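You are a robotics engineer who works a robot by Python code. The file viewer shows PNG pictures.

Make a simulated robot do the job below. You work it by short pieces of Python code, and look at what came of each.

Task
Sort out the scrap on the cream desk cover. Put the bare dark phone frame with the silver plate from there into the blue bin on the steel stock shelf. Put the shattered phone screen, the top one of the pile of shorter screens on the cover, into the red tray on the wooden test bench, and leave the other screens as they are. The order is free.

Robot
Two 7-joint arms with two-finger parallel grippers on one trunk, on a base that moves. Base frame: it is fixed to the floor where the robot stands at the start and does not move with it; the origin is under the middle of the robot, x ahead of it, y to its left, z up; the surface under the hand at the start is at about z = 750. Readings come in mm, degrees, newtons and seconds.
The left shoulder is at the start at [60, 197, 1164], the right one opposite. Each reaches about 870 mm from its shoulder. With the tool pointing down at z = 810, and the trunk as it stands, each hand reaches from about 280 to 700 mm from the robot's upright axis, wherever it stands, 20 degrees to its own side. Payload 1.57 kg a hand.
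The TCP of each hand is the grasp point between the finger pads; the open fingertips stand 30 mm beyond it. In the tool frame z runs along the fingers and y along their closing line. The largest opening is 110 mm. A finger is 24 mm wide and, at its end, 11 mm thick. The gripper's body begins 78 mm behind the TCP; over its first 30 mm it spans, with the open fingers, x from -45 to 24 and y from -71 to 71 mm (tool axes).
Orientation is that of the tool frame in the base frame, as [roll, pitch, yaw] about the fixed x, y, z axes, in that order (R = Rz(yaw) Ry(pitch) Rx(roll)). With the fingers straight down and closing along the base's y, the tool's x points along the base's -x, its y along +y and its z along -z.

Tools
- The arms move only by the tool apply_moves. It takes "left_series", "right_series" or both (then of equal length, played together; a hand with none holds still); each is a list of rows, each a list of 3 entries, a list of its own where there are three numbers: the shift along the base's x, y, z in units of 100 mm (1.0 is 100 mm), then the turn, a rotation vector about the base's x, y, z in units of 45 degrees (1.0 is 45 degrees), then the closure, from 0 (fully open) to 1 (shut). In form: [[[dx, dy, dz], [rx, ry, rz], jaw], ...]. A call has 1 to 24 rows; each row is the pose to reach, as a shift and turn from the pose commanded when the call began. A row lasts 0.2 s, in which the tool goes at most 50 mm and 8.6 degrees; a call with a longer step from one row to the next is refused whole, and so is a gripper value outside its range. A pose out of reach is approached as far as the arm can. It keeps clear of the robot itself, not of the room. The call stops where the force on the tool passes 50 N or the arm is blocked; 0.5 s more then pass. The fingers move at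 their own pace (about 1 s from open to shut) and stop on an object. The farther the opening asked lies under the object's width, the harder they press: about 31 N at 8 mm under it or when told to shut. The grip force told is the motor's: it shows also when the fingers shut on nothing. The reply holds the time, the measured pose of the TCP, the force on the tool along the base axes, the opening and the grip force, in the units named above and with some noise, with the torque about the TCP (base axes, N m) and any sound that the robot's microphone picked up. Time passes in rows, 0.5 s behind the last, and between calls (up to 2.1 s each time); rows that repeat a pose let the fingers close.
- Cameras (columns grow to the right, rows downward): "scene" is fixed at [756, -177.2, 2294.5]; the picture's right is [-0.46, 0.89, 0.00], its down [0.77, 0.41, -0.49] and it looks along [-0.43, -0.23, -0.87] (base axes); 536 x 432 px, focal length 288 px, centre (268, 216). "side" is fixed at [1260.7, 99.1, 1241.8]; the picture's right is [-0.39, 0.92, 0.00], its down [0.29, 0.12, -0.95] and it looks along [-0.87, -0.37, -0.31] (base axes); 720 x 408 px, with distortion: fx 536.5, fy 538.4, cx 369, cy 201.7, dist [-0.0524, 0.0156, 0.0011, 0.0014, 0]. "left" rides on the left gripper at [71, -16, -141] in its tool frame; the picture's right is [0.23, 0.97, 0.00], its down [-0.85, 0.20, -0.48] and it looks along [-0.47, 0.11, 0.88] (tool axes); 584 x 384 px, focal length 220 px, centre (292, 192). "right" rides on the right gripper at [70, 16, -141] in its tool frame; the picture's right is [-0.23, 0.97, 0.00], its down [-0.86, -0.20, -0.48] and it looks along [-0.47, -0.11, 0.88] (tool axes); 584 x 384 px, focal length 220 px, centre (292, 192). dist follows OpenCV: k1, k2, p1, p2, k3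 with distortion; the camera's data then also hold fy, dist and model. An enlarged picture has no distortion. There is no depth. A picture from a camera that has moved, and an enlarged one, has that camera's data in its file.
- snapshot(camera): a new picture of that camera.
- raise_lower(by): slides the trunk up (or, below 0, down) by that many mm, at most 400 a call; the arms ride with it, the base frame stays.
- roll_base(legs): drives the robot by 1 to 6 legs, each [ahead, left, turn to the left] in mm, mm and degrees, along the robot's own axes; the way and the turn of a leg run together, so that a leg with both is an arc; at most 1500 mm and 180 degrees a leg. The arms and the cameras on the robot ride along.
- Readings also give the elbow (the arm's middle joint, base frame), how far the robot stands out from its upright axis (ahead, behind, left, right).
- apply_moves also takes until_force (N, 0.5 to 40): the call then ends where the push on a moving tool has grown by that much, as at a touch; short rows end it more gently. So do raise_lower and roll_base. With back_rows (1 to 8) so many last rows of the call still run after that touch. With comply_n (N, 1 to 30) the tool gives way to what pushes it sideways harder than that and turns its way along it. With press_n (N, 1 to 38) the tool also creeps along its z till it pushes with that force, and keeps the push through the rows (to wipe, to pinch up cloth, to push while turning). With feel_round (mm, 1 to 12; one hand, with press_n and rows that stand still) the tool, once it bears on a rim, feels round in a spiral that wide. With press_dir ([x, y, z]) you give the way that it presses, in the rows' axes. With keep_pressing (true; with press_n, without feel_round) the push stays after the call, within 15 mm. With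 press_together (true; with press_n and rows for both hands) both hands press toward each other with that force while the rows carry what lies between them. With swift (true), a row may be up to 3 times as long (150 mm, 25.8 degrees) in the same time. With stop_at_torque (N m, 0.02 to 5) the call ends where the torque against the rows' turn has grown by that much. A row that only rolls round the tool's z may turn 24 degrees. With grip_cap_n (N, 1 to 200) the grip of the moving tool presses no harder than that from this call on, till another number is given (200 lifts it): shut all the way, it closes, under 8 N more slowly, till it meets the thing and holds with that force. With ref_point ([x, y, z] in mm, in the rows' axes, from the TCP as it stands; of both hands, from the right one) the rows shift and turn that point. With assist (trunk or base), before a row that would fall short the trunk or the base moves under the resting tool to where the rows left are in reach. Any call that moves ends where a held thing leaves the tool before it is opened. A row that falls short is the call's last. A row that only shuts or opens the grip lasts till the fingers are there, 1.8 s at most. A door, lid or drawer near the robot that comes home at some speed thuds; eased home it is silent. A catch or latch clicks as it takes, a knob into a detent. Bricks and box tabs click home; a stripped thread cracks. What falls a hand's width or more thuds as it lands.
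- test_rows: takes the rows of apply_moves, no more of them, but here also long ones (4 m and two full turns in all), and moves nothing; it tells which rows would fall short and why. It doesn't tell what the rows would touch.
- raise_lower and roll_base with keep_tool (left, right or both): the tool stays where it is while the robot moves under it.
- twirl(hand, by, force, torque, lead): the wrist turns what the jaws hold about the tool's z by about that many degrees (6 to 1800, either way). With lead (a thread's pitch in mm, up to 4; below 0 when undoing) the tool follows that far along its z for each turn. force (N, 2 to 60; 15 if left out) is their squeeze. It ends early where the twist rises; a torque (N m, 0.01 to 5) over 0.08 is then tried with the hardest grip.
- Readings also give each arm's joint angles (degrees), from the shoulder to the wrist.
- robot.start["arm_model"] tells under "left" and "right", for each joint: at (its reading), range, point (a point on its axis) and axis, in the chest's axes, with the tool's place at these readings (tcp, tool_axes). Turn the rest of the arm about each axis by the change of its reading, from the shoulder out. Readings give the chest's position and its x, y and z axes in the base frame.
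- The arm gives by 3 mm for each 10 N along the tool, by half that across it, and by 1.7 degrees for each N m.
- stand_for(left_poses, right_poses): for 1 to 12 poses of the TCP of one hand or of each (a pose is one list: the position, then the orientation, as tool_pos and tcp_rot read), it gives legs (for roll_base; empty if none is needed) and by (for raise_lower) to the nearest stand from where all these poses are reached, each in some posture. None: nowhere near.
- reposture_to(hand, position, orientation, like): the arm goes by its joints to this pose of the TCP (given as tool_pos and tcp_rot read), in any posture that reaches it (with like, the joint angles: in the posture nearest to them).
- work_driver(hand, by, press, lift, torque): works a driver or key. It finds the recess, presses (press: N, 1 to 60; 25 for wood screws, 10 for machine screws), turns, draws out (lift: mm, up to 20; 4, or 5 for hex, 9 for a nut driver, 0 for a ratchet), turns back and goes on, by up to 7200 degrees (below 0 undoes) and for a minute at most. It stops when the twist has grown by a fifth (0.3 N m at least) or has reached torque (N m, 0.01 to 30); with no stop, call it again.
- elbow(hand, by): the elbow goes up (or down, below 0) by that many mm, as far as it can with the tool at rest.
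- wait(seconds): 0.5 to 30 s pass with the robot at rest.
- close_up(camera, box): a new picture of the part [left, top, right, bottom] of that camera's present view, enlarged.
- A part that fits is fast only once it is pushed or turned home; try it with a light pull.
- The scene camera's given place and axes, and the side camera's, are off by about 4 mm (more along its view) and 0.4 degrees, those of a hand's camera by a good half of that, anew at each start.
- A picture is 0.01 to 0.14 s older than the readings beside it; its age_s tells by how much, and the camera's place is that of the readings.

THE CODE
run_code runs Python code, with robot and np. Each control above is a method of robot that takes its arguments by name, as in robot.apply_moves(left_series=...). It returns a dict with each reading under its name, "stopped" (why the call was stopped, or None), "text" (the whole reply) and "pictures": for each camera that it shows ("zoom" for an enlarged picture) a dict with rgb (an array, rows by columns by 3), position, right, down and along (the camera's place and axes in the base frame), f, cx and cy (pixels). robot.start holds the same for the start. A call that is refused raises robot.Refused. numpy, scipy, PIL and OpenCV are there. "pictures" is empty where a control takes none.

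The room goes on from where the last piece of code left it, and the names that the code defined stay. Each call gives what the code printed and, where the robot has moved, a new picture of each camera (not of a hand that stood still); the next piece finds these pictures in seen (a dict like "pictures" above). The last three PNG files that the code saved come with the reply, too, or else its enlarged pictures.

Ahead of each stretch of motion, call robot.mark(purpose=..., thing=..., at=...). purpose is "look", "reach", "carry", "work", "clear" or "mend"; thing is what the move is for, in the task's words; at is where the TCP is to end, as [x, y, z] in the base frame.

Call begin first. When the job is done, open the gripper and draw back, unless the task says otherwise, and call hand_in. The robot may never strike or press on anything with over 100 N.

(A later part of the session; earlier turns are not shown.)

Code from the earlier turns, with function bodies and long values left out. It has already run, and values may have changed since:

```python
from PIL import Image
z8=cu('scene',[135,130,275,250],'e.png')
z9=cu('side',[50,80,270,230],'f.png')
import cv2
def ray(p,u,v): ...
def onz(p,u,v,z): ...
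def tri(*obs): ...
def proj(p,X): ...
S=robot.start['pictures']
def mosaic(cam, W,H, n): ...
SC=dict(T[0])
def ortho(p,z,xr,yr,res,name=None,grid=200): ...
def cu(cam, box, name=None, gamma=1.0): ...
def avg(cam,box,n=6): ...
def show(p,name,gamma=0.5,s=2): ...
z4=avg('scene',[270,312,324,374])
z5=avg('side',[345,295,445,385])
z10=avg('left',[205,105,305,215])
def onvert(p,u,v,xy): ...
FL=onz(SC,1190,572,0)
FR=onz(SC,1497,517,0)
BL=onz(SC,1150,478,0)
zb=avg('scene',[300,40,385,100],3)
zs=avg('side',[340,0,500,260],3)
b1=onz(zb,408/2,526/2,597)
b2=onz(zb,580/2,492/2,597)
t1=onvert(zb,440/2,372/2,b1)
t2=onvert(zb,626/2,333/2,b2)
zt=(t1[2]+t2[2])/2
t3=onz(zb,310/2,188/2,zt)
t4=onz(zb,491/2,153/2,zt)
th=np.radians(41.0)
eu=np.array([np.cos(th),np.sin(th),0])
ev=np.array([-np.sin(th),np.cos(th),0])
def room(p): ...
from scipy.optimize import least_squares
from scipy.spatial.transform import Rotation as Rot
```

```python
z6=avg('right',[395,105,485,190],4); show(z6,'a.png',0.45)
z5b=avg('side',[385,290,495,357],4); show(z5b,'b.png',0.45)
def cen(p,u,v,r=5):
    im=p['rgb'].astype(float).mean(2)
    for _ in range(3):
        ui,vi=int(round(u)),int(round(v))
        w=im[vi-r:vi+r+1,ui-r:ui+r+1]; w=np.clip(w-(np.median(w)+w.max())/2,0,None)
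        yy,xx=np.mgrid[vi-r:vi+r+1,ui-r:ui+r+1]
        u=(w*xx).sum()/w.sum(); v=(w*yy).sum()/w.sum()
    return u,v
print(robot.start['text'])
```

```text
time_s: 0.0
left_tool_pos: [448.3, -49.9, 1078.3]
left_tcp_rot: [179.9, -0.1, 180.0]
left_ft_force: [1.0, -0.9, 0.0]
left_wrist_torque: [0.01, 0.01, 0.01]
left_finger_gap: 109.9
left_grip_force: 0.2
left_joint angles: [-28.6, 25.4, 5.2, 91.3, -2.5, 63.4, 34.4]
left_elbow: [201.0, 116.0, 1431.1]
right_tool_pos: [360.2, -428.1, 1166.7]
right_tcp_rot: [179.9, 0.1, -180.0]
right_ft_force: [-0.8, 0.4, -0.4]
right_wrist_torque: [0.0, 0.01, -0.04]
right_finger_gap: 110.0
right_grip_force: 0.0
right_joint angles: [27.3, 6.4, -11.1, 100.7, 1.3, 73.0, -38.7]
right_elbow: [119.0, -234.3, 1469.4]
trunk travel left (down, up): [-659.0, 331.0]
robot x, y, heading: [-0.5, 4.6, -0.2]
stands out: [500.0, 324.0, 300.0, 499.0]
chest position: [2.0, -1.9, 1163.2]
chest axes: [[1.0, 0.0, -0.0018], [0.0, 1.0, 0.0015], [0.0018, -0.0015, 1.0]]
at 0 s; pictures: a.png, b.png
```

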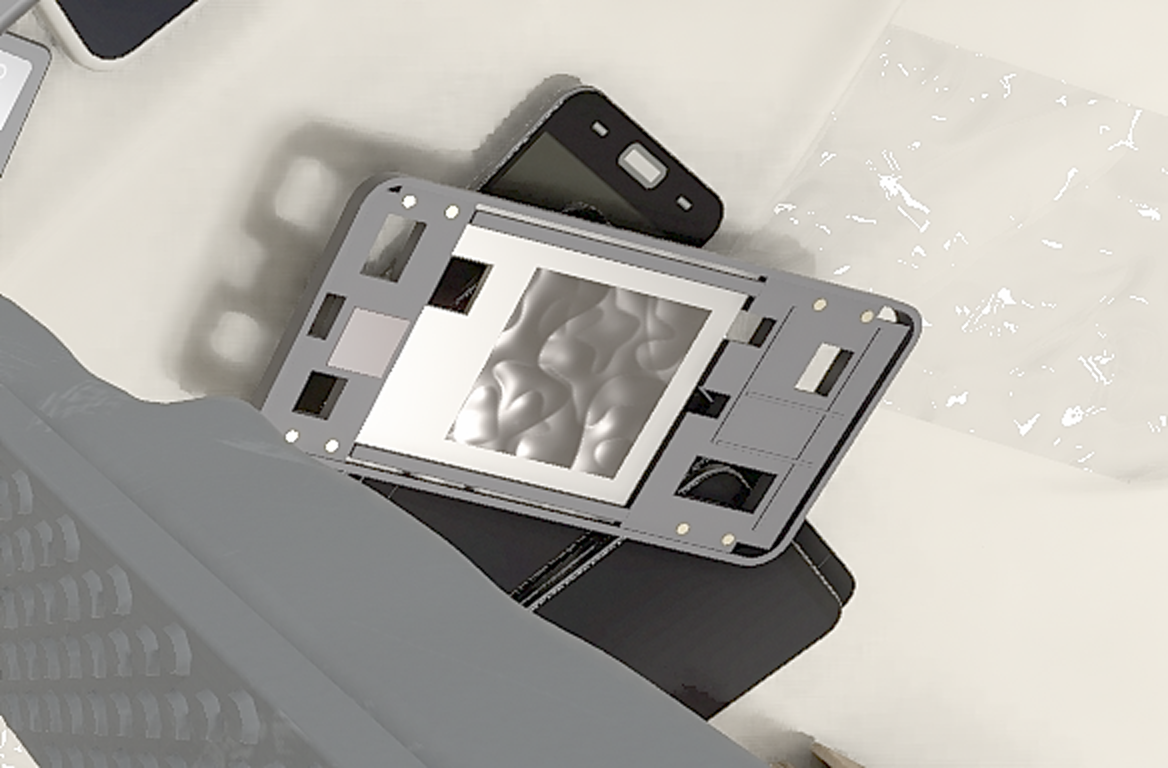

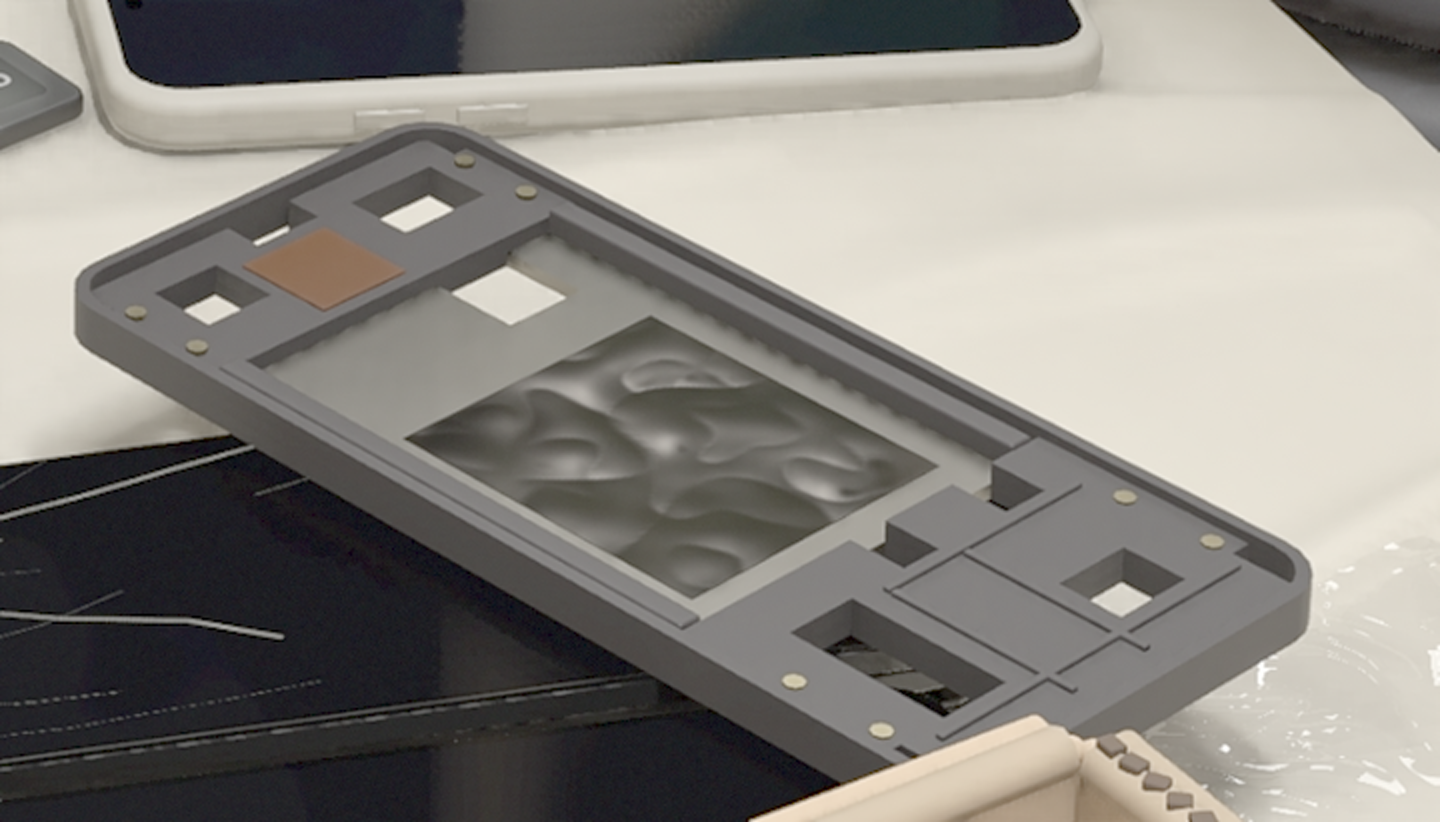

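```python
zf1=avg('side',[432,110,548,176],3); show(zf1,'a.png',0.8)
zf2=avg('side',[250,40,355,100],3); show(zf2,'b.png',0.8)
def Rm(rpy): return Rot.from_euler('xyz',rpy,degrees=True).as_matrix()
st=robot.start
for h,z in (('left',zf1),('right',zf2)):
    R=Rm(st[h+'_tcp_rot']); p=np.array(st[h+'_tool_pos'])
    for y in (-66,-55,55,66):
        print(h,y,[ (2*proj(z,p+R@np.array([x,y,30]))) for x in (-12,12)])
zf3=avg('scene',[235,225,355,335],3); show(zf3,'c.png',0.8)
for h in ('left','right'):
    R=Rm(st[h+'_tcp_rot']); p=np.array(st[h+'_tool_pos'])
    for y in (-66,-55,55,66):
        print(h,y,[ (2*proj(zf3,p+R@np.array([x,y,30]))) for x in (-12,12)])
```

```text
left -66 [array([136.3, 580. ]), array([186.2, 540.7])]
left -55 [array([220.7, 587.7]), array([268.7, 548. ])]
left 55 [array([1112.2,  669. ]), array([1139.8,  625.3])]
left 66 [array([1206.5,  677.6]), array([1231.8,  633.4])]
right -66 [array([240. , 606.6]), array([332.4, 591.4])]
right -55 [array([305.8, 609.6]), array([397.2, 594.2])]
right 55 [array([993.9, 640.6]), array([1074.7,  623.9])]
right 66 [array([1065.9,  643.8]), array([1145.5,  627. ])]
left -66 [array([684.7, 690.8]), array([702.4, 649.6])]
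left -55 [array([703.8, 700.8]), array([721.4, 659.5])]
left 55 [array([899.6, 803. ]), array([915.8, 759.9])]
left 66 [array([919.6, 813.4]), array([935.7, 770.1])]
right -66 [array([138.4, 183.2]), array([159.9, 147.9])]
right -55 [array([155.7, 191.8]), array([177.1, 156.3])]
right 55 [array([332.7, 279.7]), array([353.1, 242.7])]
right 66 [array([350.8, 288.6]), array([371.1, 251.5])]
at 0 s; pictures: a.png, b.png, c.png
```

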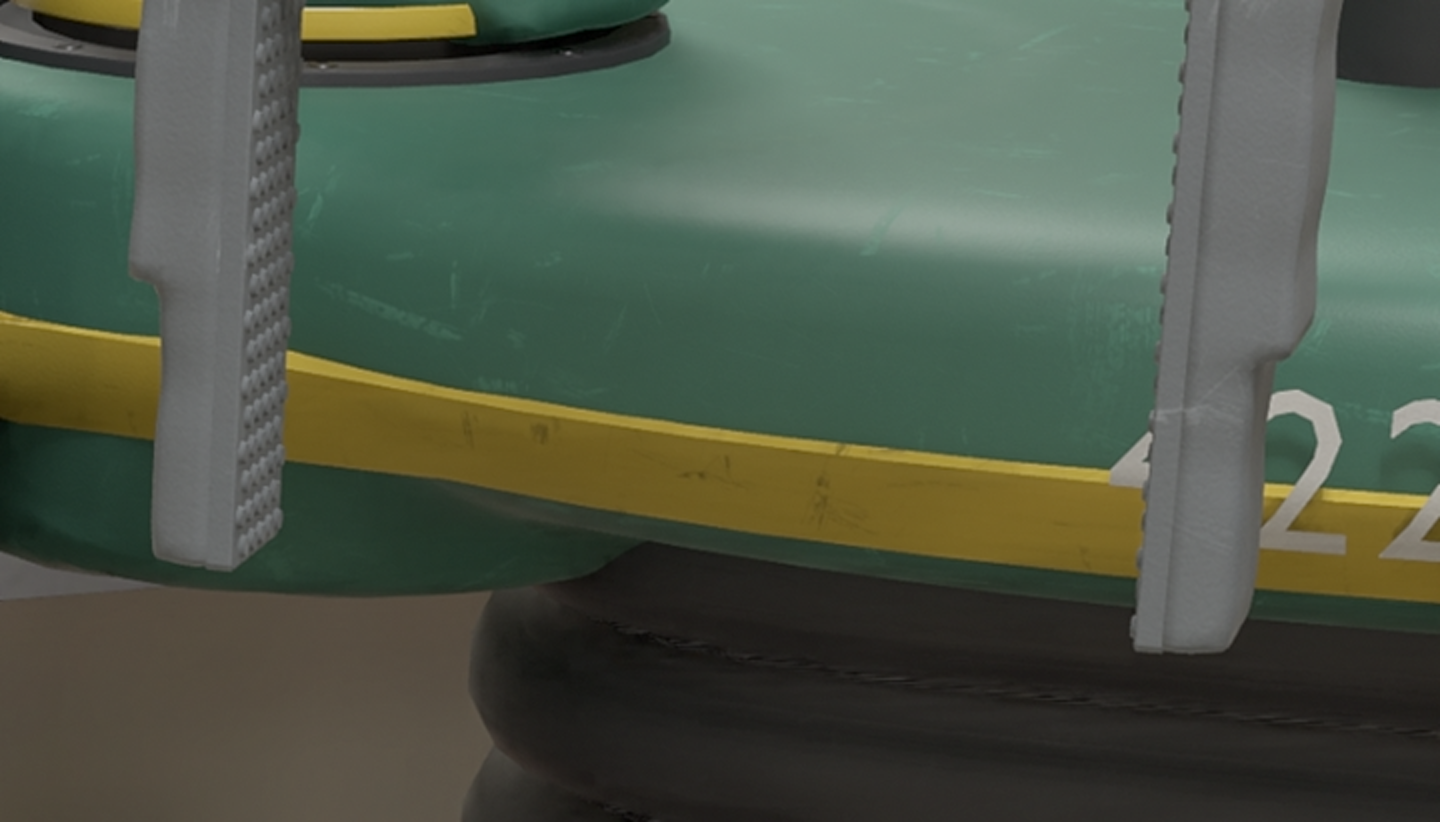

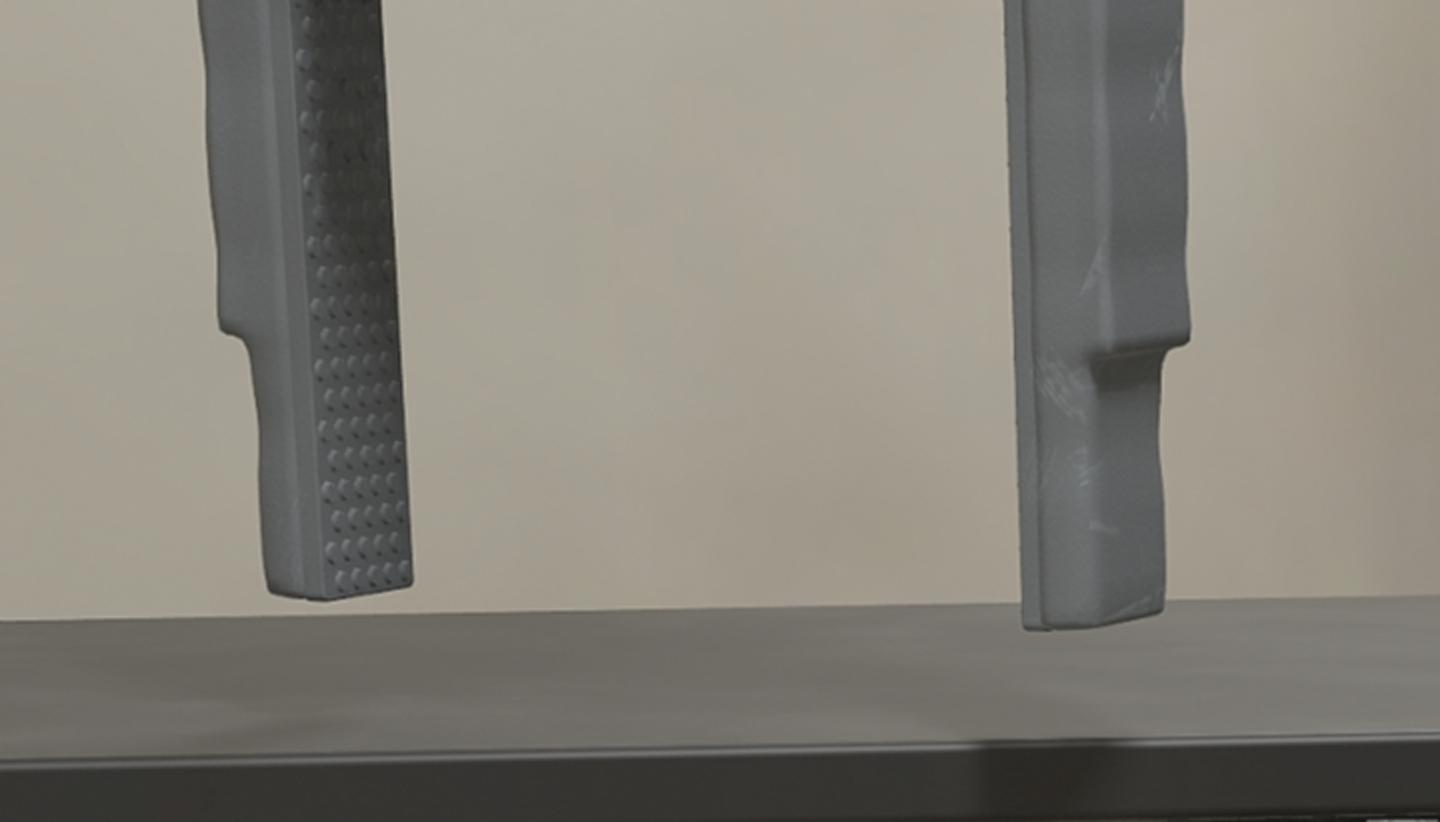

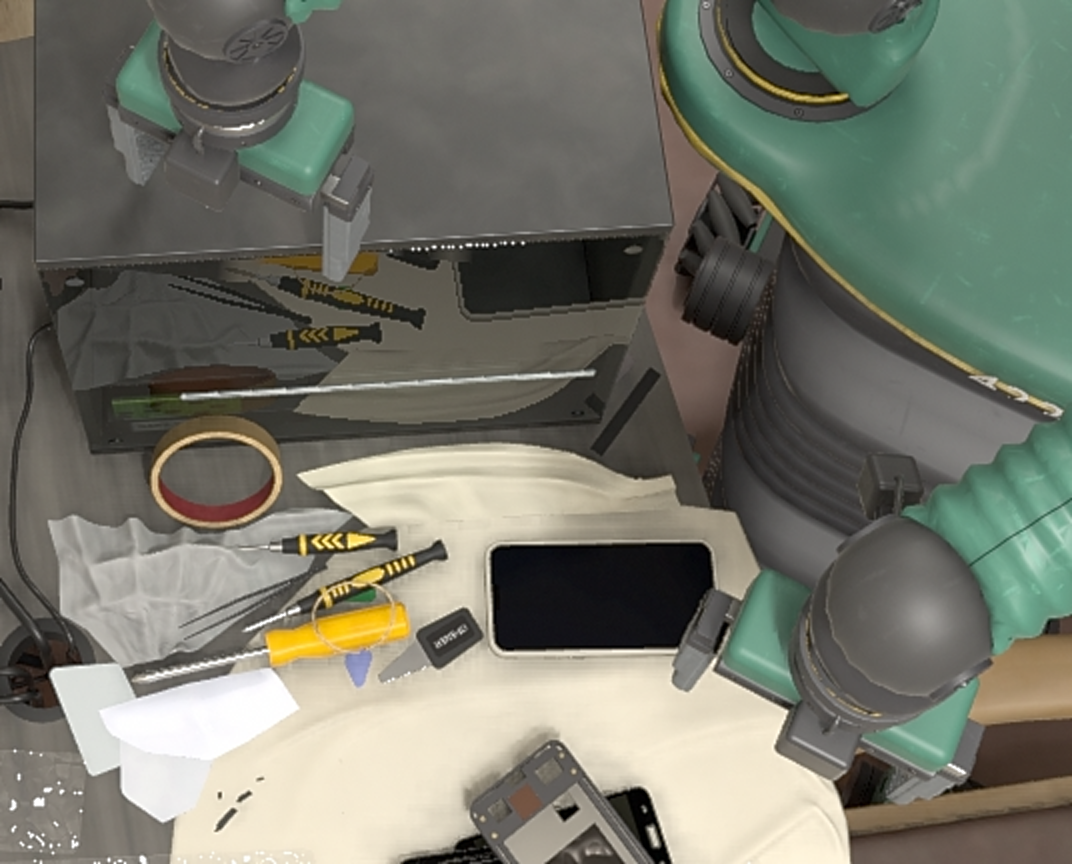

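```python
OBS=[]; KNOWN={}
def strip(p): return {k:v for k,v in p.items() if k!='rgb'}
def add(cam,p,name,u,v,s=2,c=False,r=4,w=1.0):
    u=(u+0.5)/s-0.5; v=(v+0.5)/s-0.5
    if c: u,v=cen(p,u,v,r)
    OBS.append((cam,strip(p),name,u+0.5,v+0.5,w))
def tip(h,st,x,y,tag=''):
    n='%s%s_%d_%d'%(h,tag,x,y); KNOWN[n]=np.array(st[h+'_tool_pos'])+Rm(st[h+'_tcp_rot'])@np.array([x*11.7,y*(st[h+'_finger_gap']/2+0.6),30]); return n
add('side',zf1,tip('left',st,-1,-1),232,570);add('side',zf1,tip('left',st,1,-1),279,532);add('side',zf1,tip('left',st,-1,1),1134,652)
add('side',zf2,tip('right',st,-1,-1),326,600);add('side',zf2,tip('right',st,1,-1),413,586);add('side',zf2,tip('right',st,-1,1),1024,630)
add('scene',zf3,tip('left',st,-1,-1),688,691);add('scene',zf3,tip('right',st,-1,-1),143,185);add('scene',zf3,tip('right',st,-1,1),325,275)
for n,q in dict(a=(553,127),b=(574,156),c=(413,239),d=(434,270),e=(627,537),f=(653,573),g=(768,415),h=(795,452),hole=(247,695),home=(715,271),k1=(699,222),k2=(732,322)).items(): add('scene',z4,n,*q,c=len(n)==1,r=3)
add('scene',z4,'crack',448,463)
for n,q in dict(a=(464,159),b=(526,191),c=(135,312),d=(197,346),e=(794,681),f=(881,730),g=(1124,496),h=(1212,541)).items(): add('side',z5b,n,*q)
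add('side',z5,'hole',416,712); add('side',z5,'crack',806,430)
for n,q in dict(a=(485,71),b=(522,100),e=(695,491),f=(731,518),g=(825,336),h=(862,365),hole=(367,703),home=(743,160),k1=(712,106),k2=(774,212),crack=(490,461)).items(): add('left',z10,n,*q,c=len(n)==1,r=3)
for n,q in dict(a=(409,201),b=(452,211),c=(291,436),d=(332,445),e=(683,528),f=(728,539),g=(820,304),h=(867,316),home=(642,165),k1=(600,129),k2=(684,203)).items(): add('right',z6,n,*q,c=len(n)==1,r=3)
# far points
for n,(a,b) in dict(r1=((137,315),(222,263)),r2=((262,291),(444,247)),r3=((127,249),(236,233)),r4=((253,229),(441,219))).items():
    add('scene',z8,n,*a,s=1,w=0.3); add('side',z9,n,*b,s=1,w=0.3)
CAMS=['scene','side','left','right']; COR={c:np.zeros(6) for c in CAMS}
def fix(cam,p,c=None):
    c=COR[cam] if c is None else c
    A=np.stack([p['right'],p['down'],p['along']],1).astype(float)
    q=dict(p); q['position']=np.array(p['position'])+A@c[:3]
    B=A@Rot.from_rotvec(np.radians(c[3:])).as_matrix(); q['right'],q['down'],q['along']=B.T
    return q
def BA(verbose=True):
    global PTS
    names=sorted({o[2] for o in OBS}-set(KNOWN))
    names=[n for n in names if sum(o[2]==n for o in OBS)>1]
    X0=[tri(*[(fix(o[0],o[1]),o[3],o[4]) for o in OBS if o[2]==n])[0] for n in names]
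    sig=np.array([[3,3,6,.3,.3,.3]]*2+[[1.7,1.7,3,.18,.18,.18]]*2)
    def f(x):
        C=x[:24].reshape(4,6); P=dict(zip(names,x[24:].reshape(-1,3))); P.update(KNOWN)
        r=[(C/sig).ravel()]
        for cam,p,n,u,v,w in OBS:
            if n not in P: continue
            q=fix(cam,p,C[CAMS.index(cam)]); d=(P[n]-q['position'])@q['along']
            r.append((proj(q,P[n])-[u,v])*d/p['f']/(0.6 if cam=='scene' else 0.3)*w)
        return np.concatenate(r)
    s=least_squares(f,np.concatenate([np.concatenate([COR[c] for c in CAMS]),np.ravel(X0)]),loss='soft_l1')
    for i,c in enumerate(CAMS): COR[c]=s.x[i*6:i*6+6]
    PTS=dict(zip(names,s.x[24:].reshape(-1,3)))
    if verbose:
        print('rms',np.sqrt(np.mean(s.fun[24:]**2)), 'max',np.abs(s.fun[24:]).max())
        for c in CAMS: print(c,np.round(COR[c],2).tolist())
        for n in names: print(n,PTS[n])
BA()
```

```text
rms 0.48624427759094 max 2.462206322896208
scene [-0.09, 0.87, -5.42, -0.05, 0.25, -0.22]
side [-2.08, 0.44, -3.74, -0.11, -0.05, 0.11]
left [-2.93, 1.43, -0.43, -0.06, -0.08, 0.01]
right [0.15, 0.27, 3.56, -0.04, -0.05, -0.05]
a [ 470.  -146.7  786.2]
b [ 475.4 -136.1  786. ]
c [ 527.7 -174.9  786.1]
crack [ 586.4 -132.5  780.6]
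d [ 532.9 -164.   786.1]
e [579.5 -68.7 786.5]
f [585.7 -56.2 786.5]
g [521.8 -40.7 786.4]
h [528.  -28.1 786.4]
hole [ 683.3 -161.8  781.2]
home [482.8 -74.4 762. ]
k1 [470.2 -86.1 762. ]
k2 [495.7 -62.4 761.9]
r1 [  327.7 -1022.6   885.9]
r2 [ 199.1 -873.8  885.1]
r3 [  234.4 -1108.9   884.6]
r4 [ 110.2 -954.1  885.7]
at 0 s; pictures: none, as the robot has not moved
```

```python
def ortho2(p,z,c,ang,half,res,name=None,grid=10,gamma=0.45):
    # picture right = axis at ang, picture up = axis at ang+90
    a=np.radians(ang); e1=np.array([np.cos(a),np.sin(a)]); e2=np.array([-np.sin(a),np.cos(a)])
    s=np.arange(-half[0],half[0],res); t=np.arange(half[1],-half[1],-res)
    Sg,Tg=np.meshgrid(s,t)
    XY=np.array(c[:2])+Sg[...,None]*e1+Tg[...,None]*e2
    P=np.concatenate([XY,np.full(Sg.shape+(1,),z)],-1)-np.array(p['position'])
    d=P@np.array(p['along'])
    u=p['cx']+p['f']*(P@np.array(p['right']))/d-0.5; v=p['cy']+p['f']*(P@np.array(p['down']))/d-0.5
    src=(255*np.clip(p['rgb']/255.,0,1)**gamma).astype(np.uint8)
    im=cv2.remap(src,u.astype(np.float32),v.astype(np.float32),cv2.INTER_CUBIC)
    ov=im.copy()
    for x in np.arange(-(half[0]//grid)*grid,half[0],grid):
        k=int(round((x+half[0])/res)); cv2.line(ov,(k,0),(k,im.shape[0]),(0,255,255),1)
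    for y in np.arange(-(half[1]//grid)*grid,half[1],grid):
        k=int(round((half[1]-y)/res)); cv2.line(ov,(0,k),(im.shape[1],k),(0,255,255),1)
    im=cv2.addWeighted(im,0.8,ov,0.2,0)
    for x in np.arange(-(half[0]//grid)*grid,half[0],grid):
        k=int(round((x+half[0])/res)); cv2.putText(im,'%d'%x,(k+1,12),0,0.38,(255,0,0),1)
    for y in np.arange(-(half[1]//grid)*grid,half[1],grid):
        k=int(round((half[1]-y)/res)); cv2.putText(im,'%d'%y,(1,k-2),0,0.38,(255,0,0),1)
    if name: Image.fromarray(im).save(name)
    return im
FC=(PTS['a']+PTS['c']+PTS['f']+PTS['h'])/4; print(FC)
ortho2(fix('scene',z4),788,FC,63.94,(110,80),0.2,'a.png')
ortho2(fix('side',z5b),788,FC,63.94,(110,80),0.2,'b.png')
ortho2(fix('left',z10),788,FC,63.94,(110,80),0.2,'c.png');
```

```text
[ 527.8 -101.5  786.3]
at 0 s; pictures: a.png, b.png, c.png
```

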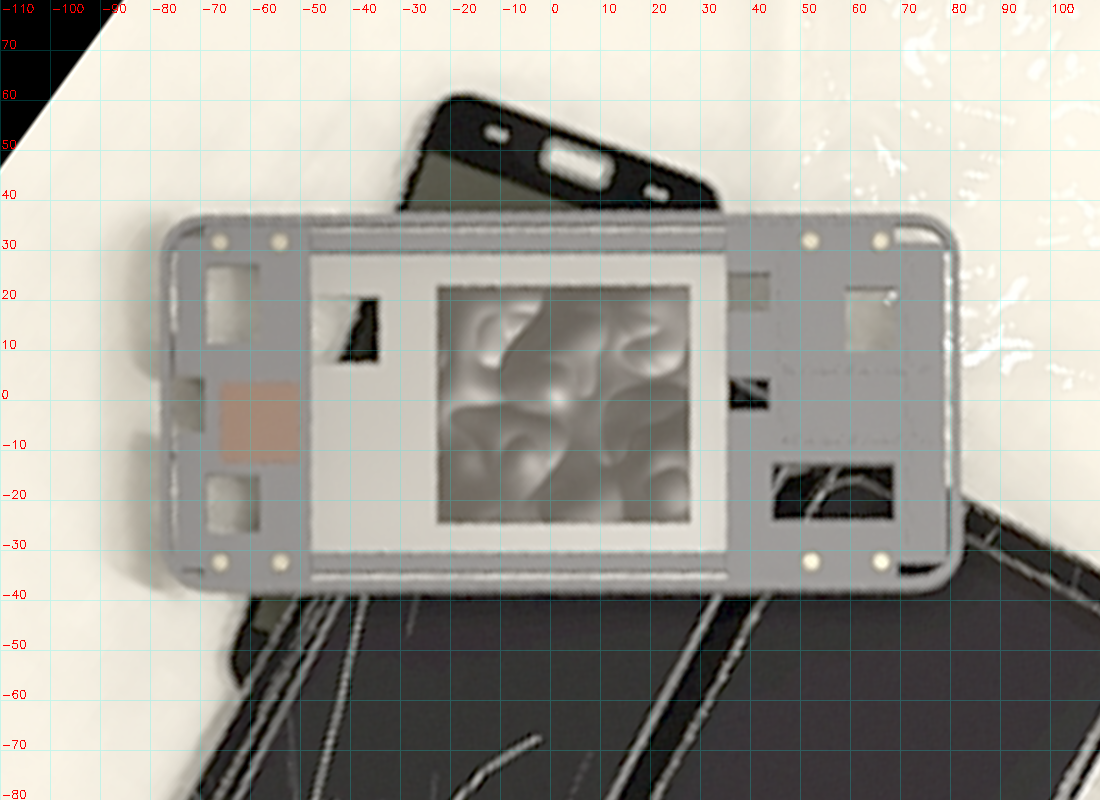

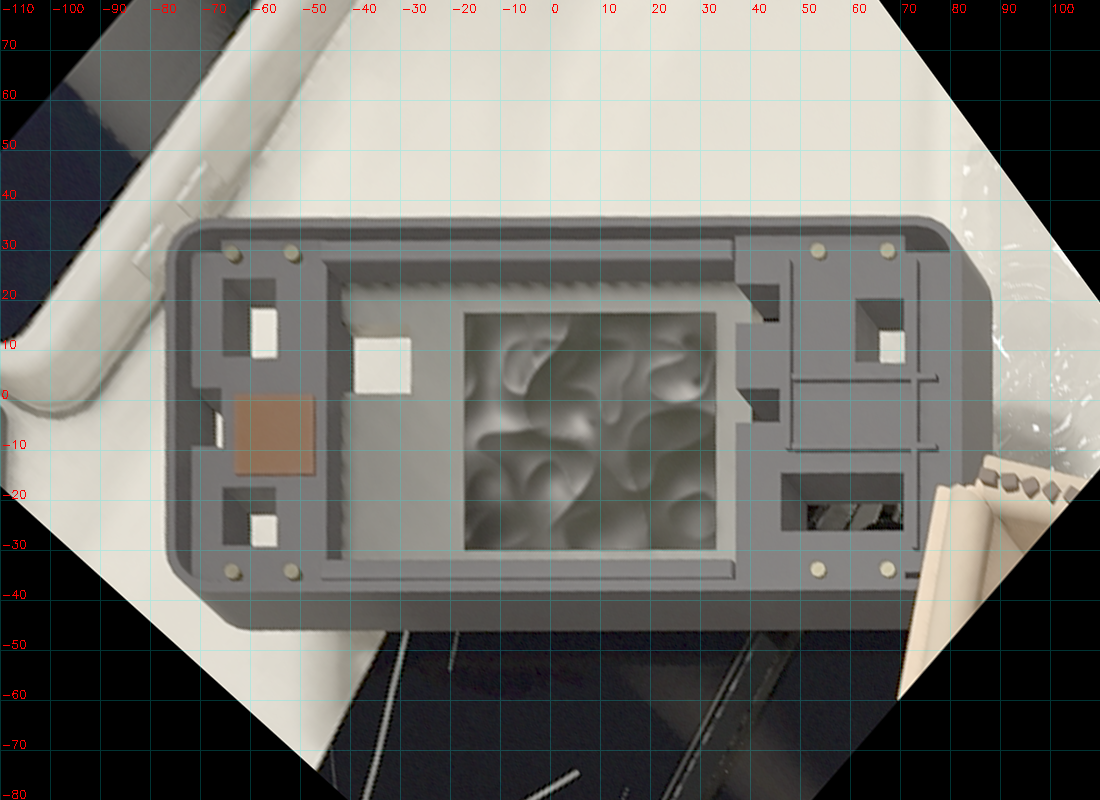

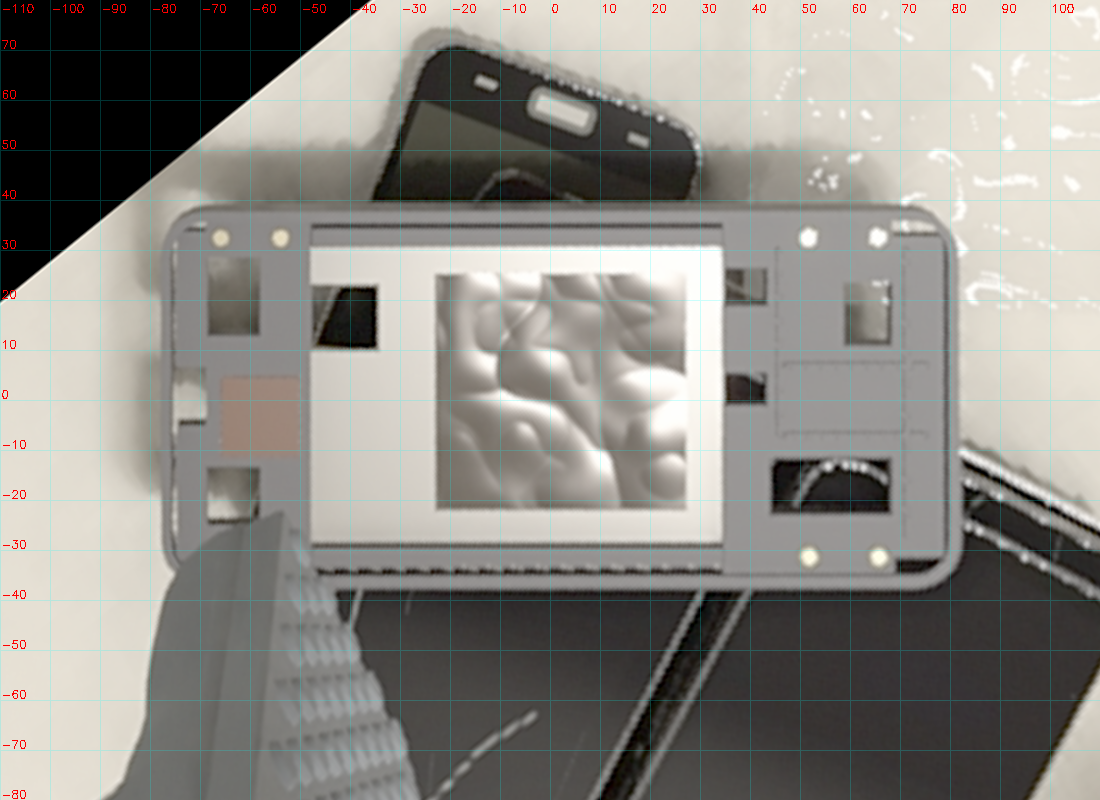

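```python
from scipy.spatial.transform import Slerp
from scipy.interpolate import BSpline
R0=Rm([180,0,180])
def Rz(a): return Rot.from_euler('z',a,degrees=True).as_matrix()
def Rax(ax,a): ax=np.array(ax,float); return Rot.from_rotvec(np.radians(a)*ax/np.linalg.norm(ax)).as_matrix()
CMD={h:dict(p=np.array(st[h+'_tool_pos'],float),R=R0.copy(),j=0.0) for h in ('left','right')}
def jaw(mm): return float(np.clip(1-mm/110.,0,1))
def plan(h,p=None,R=None,j=None,via=(),n=None,vmax=42,wmax=7.5,rwin=(0,1)):
    c=CMD[h]; p=c['p'] if p is None else np.array(p,float); R=c['R'] if R is None else R; j=c['j'] if j is None else j
    P=np.array([c['p']]+[np.array(v,float) for v in via]+[p]); k=min(2,len(P)-1)
    t=np.r_[[0]*k,np.linspace(0,1,len(P)-k+1),[1]*k]; sp=BSpline(t,P,k)
    uu=np.linspace(0,1,400); pts=sp(uu); L=np.r_[0,np.cumsum(np.linalg.norm(np.diff(pts,axis=0),axis=1))]
    rv=Rot.from_matrix(R@c['R'].T).as_rotvec(); ang=np.degrees(np.linalg.norm(rv))
    if n is None: n=max(2,int(np.ceil(max(L[-1]/vmax,ang/wmax/(rwin[1]-rwin[0]))*1.34)))
    tau=np.arange(1,n+1)/n; a=0.25
    s=np.where(tau<a,tau**2/(2*a),np.where(tau>1-a,1-a-(1-tau)**2/(2*a),tau-a/2))/(1-a)
    rows=[]
    for si in s:
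        q=sp(np.interp(si*L[-1],L,uu)) if L[-1]>1e-6 else p
        sr=np.clip((si-rwin[0])/(rwin[1]-rwin[0]),0,1)
        rows.append([((q-c['p'])/100).tolist(),(np.degrees(rv*sr)/45).tolist(),float(np.clip(c['j']+(j-c['j'])*min(1,si*1.5),0,1))])
    return rows
def brief(r,hs=('left','right')):
    print('t',r['time_s'],'stopped',r['stopped'])
    for h in hs: print(' ',h,r[h+'_tool_pos'],r[h+'_tcp_rot'],'F',r[h+'_ft_force'],'gap',r[h+'_finger_gap'],'grip',r[h+'_grip_force'],'J',r[h+'_joint angles'],'elb',r[h+'_elbow'])
    for l in r['text'].split('\n'):
        if not l.startswith(('left_','right_','time_s','chest axes')): print(' ',l)
def run(left=None,right=None,quiet=False,**kw):
    global last
    a={}
    if left: a['left_series']=left
    if right: a['right_series']=right
    r=robot.apply_moves(**a,**kw); last=r
    for h,rows in (('left',left),('right',right)):
        if not rows: continue
        if r['stopped']:
            CMD[h]['p']=np.array(r[h+'_tool_pos'],float); CMD[h]['R']=Rm(r[h+'_tcp_rot'])
        else:
            CMD[h]['p']=CMD[h]['p']+100*np.array(rows[-1][0]); CMD[h]['R']=Rot.from_rotvec(np.radians(45*np.array(rows[-1][1]))).as_matrix()@CMD[h]['R']
        CMD[h]['j']=rows[-1][2]
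    if not quiet: brief(r,[h for h,x in (('left',left),('right',right)) if x])
    return r
G=np.array([528.7,-99.7,812.0]); RG=Rz(63.94)@R0
rows=plan('left',G+[0,0,28],RG,jaw(92),via=[G+[0,0,170]])
print(len(rows)); t=robot.test_rows(left_series=rows); print(t['text'])
```

```text
12
every row is in reach
at 0 s; pictures: scene, side
```

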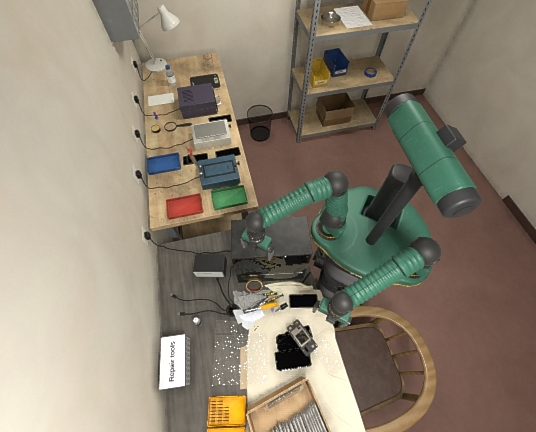

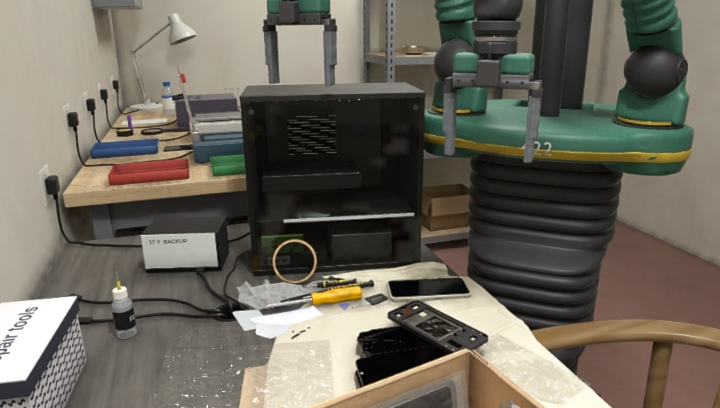

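```python
robot.mark(purpose='reach',thing='bare dark phone frame with the silver plate',at=G.tolist())
r=run(left=rows)
s1=r
y1=avg('side',[375,260,505,360],3); show(y1,'a.png',0.5)
y2=avg('left',[140,0,460,230],3); show(y2,'b.png',0.5)
for x,y in ((-1,-1),(1,-1),(-1,1),(1,1)):
    n=tip('left',r,x,y,'1'); print(n,KNOWN[n],2*proj(fix('side',y1),KNOWN[n]),2*proj(fix('left',y2),KNOWN[n]))
for n in 'abcdefgh': print(n,2*proj(fix('left',y2),PTS[n]))
```

```text
t 1.0 stopped stopped in row 3 (left hand): the arm was blocked (arm near the robot's body); the commanded pose is now the measured one
  left [451.0, -52.9, 1072.8] [179.8, -0.2, -178.1] F [-0.2, 0.0, -0.3] gap 105.2 grip 0.0 J [-28.9, 26.7, 4.8, 90.2, -2.4, 63.4, 36.2] elb [210.3, 112.6, 1425.9]
  left joints allow a turn about the tool's z of: [250.0, 0.0]
  trunk travel left (down, up): [-659.0, 331.0]
  robot x, y, heading: [-0.5, 4.6, -0.2]
  stands out: [504.0, 324.0, 300.0, 499.0]
  chest position: [1.2, -1.8, 1162.1]
  stops so far: 1
  stopped in row 3 (left hand): the arm was blocked (arm near the robot's body); the commanded pose is now the measured one
left1_-1_-1 [ 464.3 -105.6 1042.6] [ 799.6 -817.1] [351.1 559.2]
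left1_1_-1 [ 441.  -106.4 1042.7] [ 826.9 -844.2] [360.6 469.2]
left1_-1_1 [ 460.8    0.8 1042.9] [1373.6 -770. ] [752.2 643.1]
left1_1_1 [ 437.4   -0.  1043. ] [1387.6 -799.5] [784.7 563.8]
a [387.3 374.8]
b [404.8 389.7]
c [324.5 462. ]
d [342.  475.3]
e [483.3 583.3]
f [500.4 596.5]
g [548.9 509.7]
h [566.3 524.1]
at 1 s; pictures: scene, left, side, a.png, b.png
```

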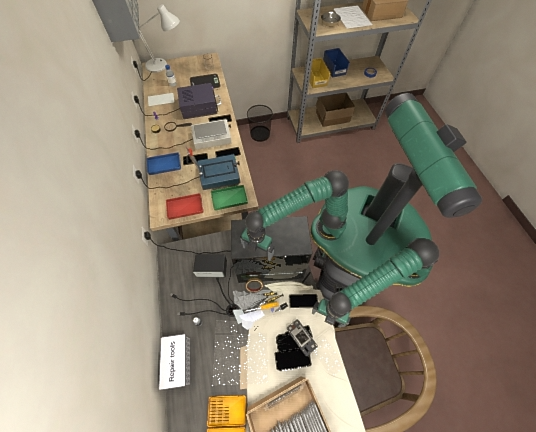

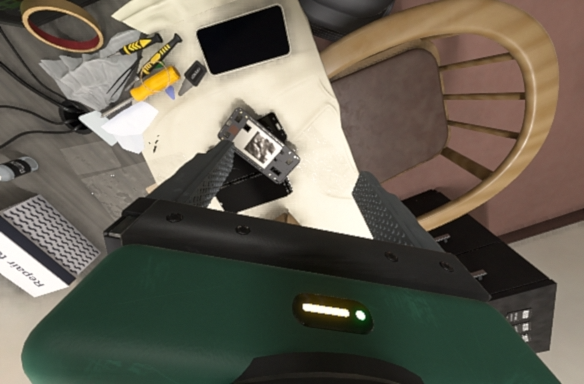

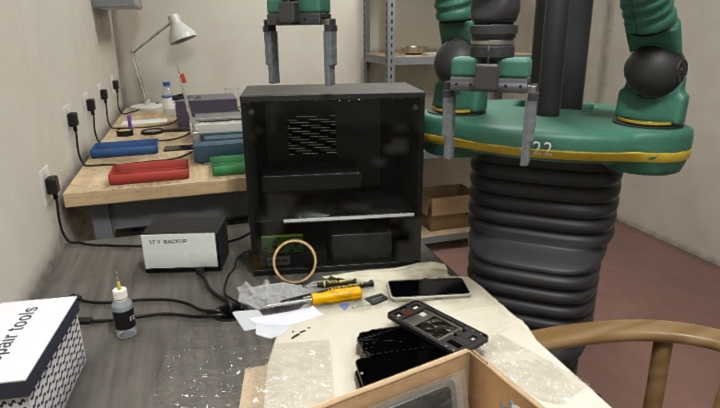

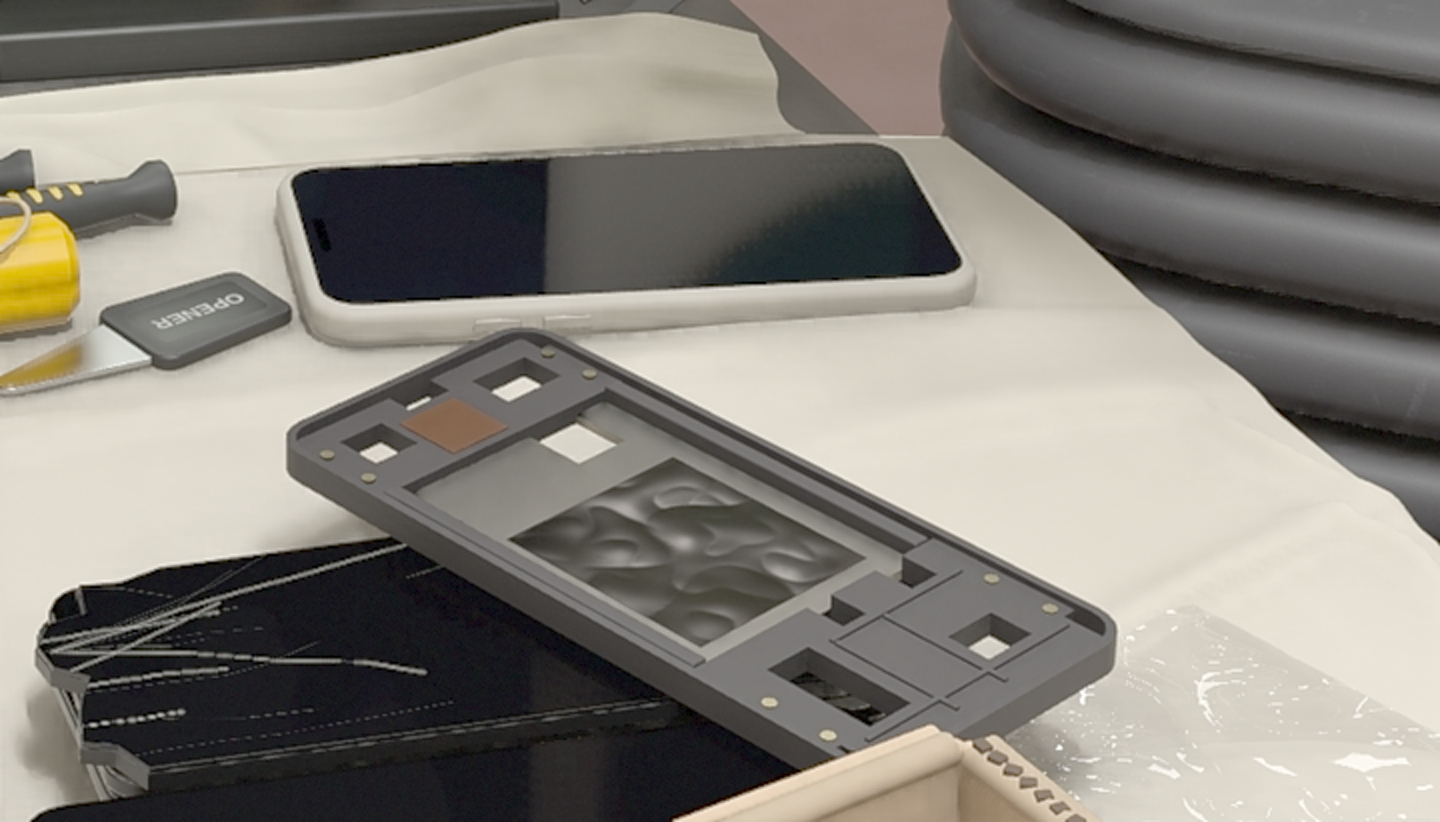

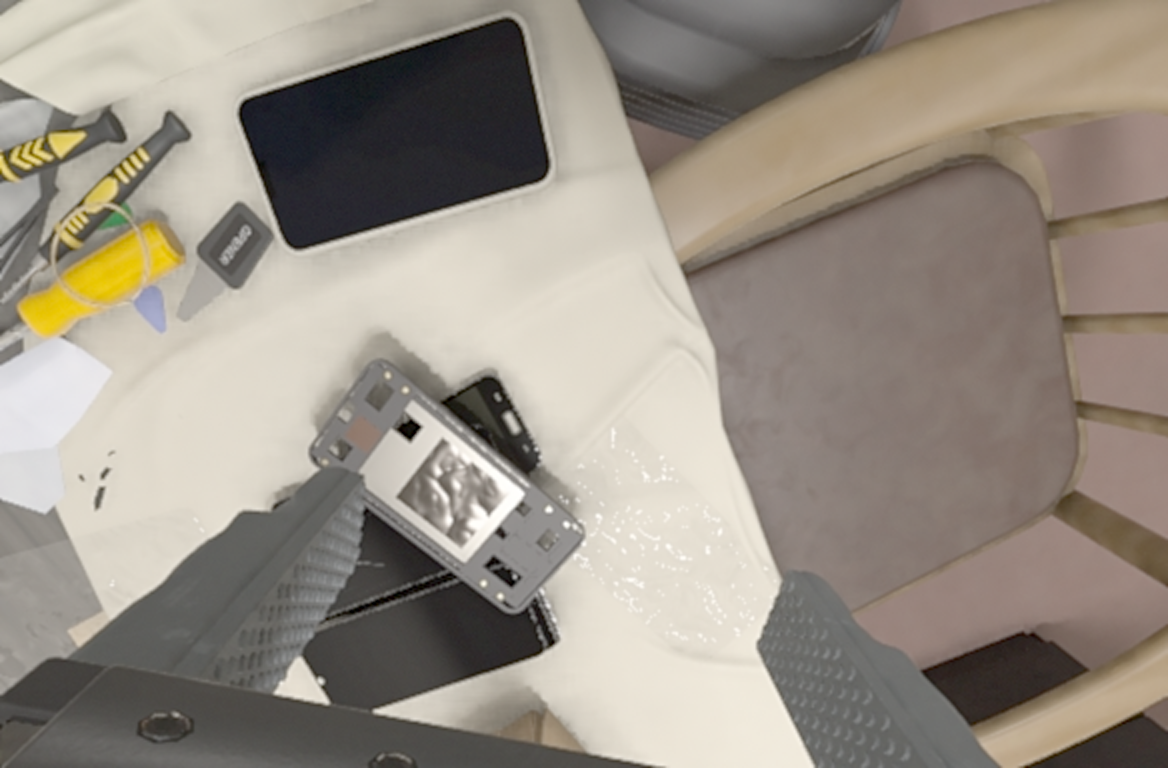

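```python
print(r['text'])
def test(**kw):
    t=robot.test_rows(**{k+'_series':v for k,v in kw.items()}); return t['text']
print('same',test(left=plan('left',G+[0,0,28],RG,jaw(92),via=[G+[0,0,170]])))
print('noturn',test(left=plan('left',G+[0,0,28],None,jaw(92),via=[G+[0,0,170]])))
print('turn+',test(left=plan('left',None,RG)))
print('turn-',test(left=plan('left',None,Rz(-116)@R0)))
print('other',test(left=plan('left',G+[0,0,28],Rz(-116.06)@R0,jaw(92),via=[G+[0,0,170]])))
show(avg('side',[400,0,720,200],1),'a.png',0.8)
show(avg('scene',[290,150,470,340],1),'b.png',0.8)
```

```text
time_s: 1.0
left_tool_pos: [451.0, -52.9, 1072.8]
left_tcp_rot: [179.8, -0.2, -178.1]
left_ft_force: [-0.2, 0.0, -0.3]
left_wrist_torque: [0.03, 0.0, 0.02]
left_finger_gap: 105.2
left_grip_force: 0.0
left_joint angles: [-28.9, 26.7, 4.8, 90.2, -2.4, 63.4, 36.2]
left_elbow: [210.3, 112.6, 1425.9]
right_tool_pos: [359.6, -428.2, 1167.0]
right_tcp_rot: [179.9, 0.1, -180.0]
right_ft_force: [-0.1, -0.1, -1.0]
right_wrist_torque: [-0.03, 0.0, -0.01]
right_finger_gap: 110.0
right_grip_force: 0.0
right_joint angles: [27.4, 6.5, -11.1, 100.6, 1.4, 73.0, -38.8]
right_elbow: [120.3, -238.0, 1468.0]
left joints allow a turn about the tool's z of: [250.0, 0.0]
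trunk travel left (down, up): [-659.0, 331.0]
robot x, y, heading: [-0.5, 4.6, -0.2]
stands out: [504.0, 324.0, 300.0, 499.0]
chest position: [1.2, -1.8, 1162.1]
chest axes: [[1.0, 0.0, -0.0011], [0.0, 1.0, 0.0014], [0.0011, -0.0014, 1.0]]
stops so far: 1
stopped in row 3 (left hand): the arm was blocked (arm near the robot's body); the commanded pose is now the measured one
same every row is in reach
noturn every row is in reach
turn+ every row is in reach
turn- every row is in reach
other every row is in reach
at 1 s; pictures: scene, side, a.png, b.png
```

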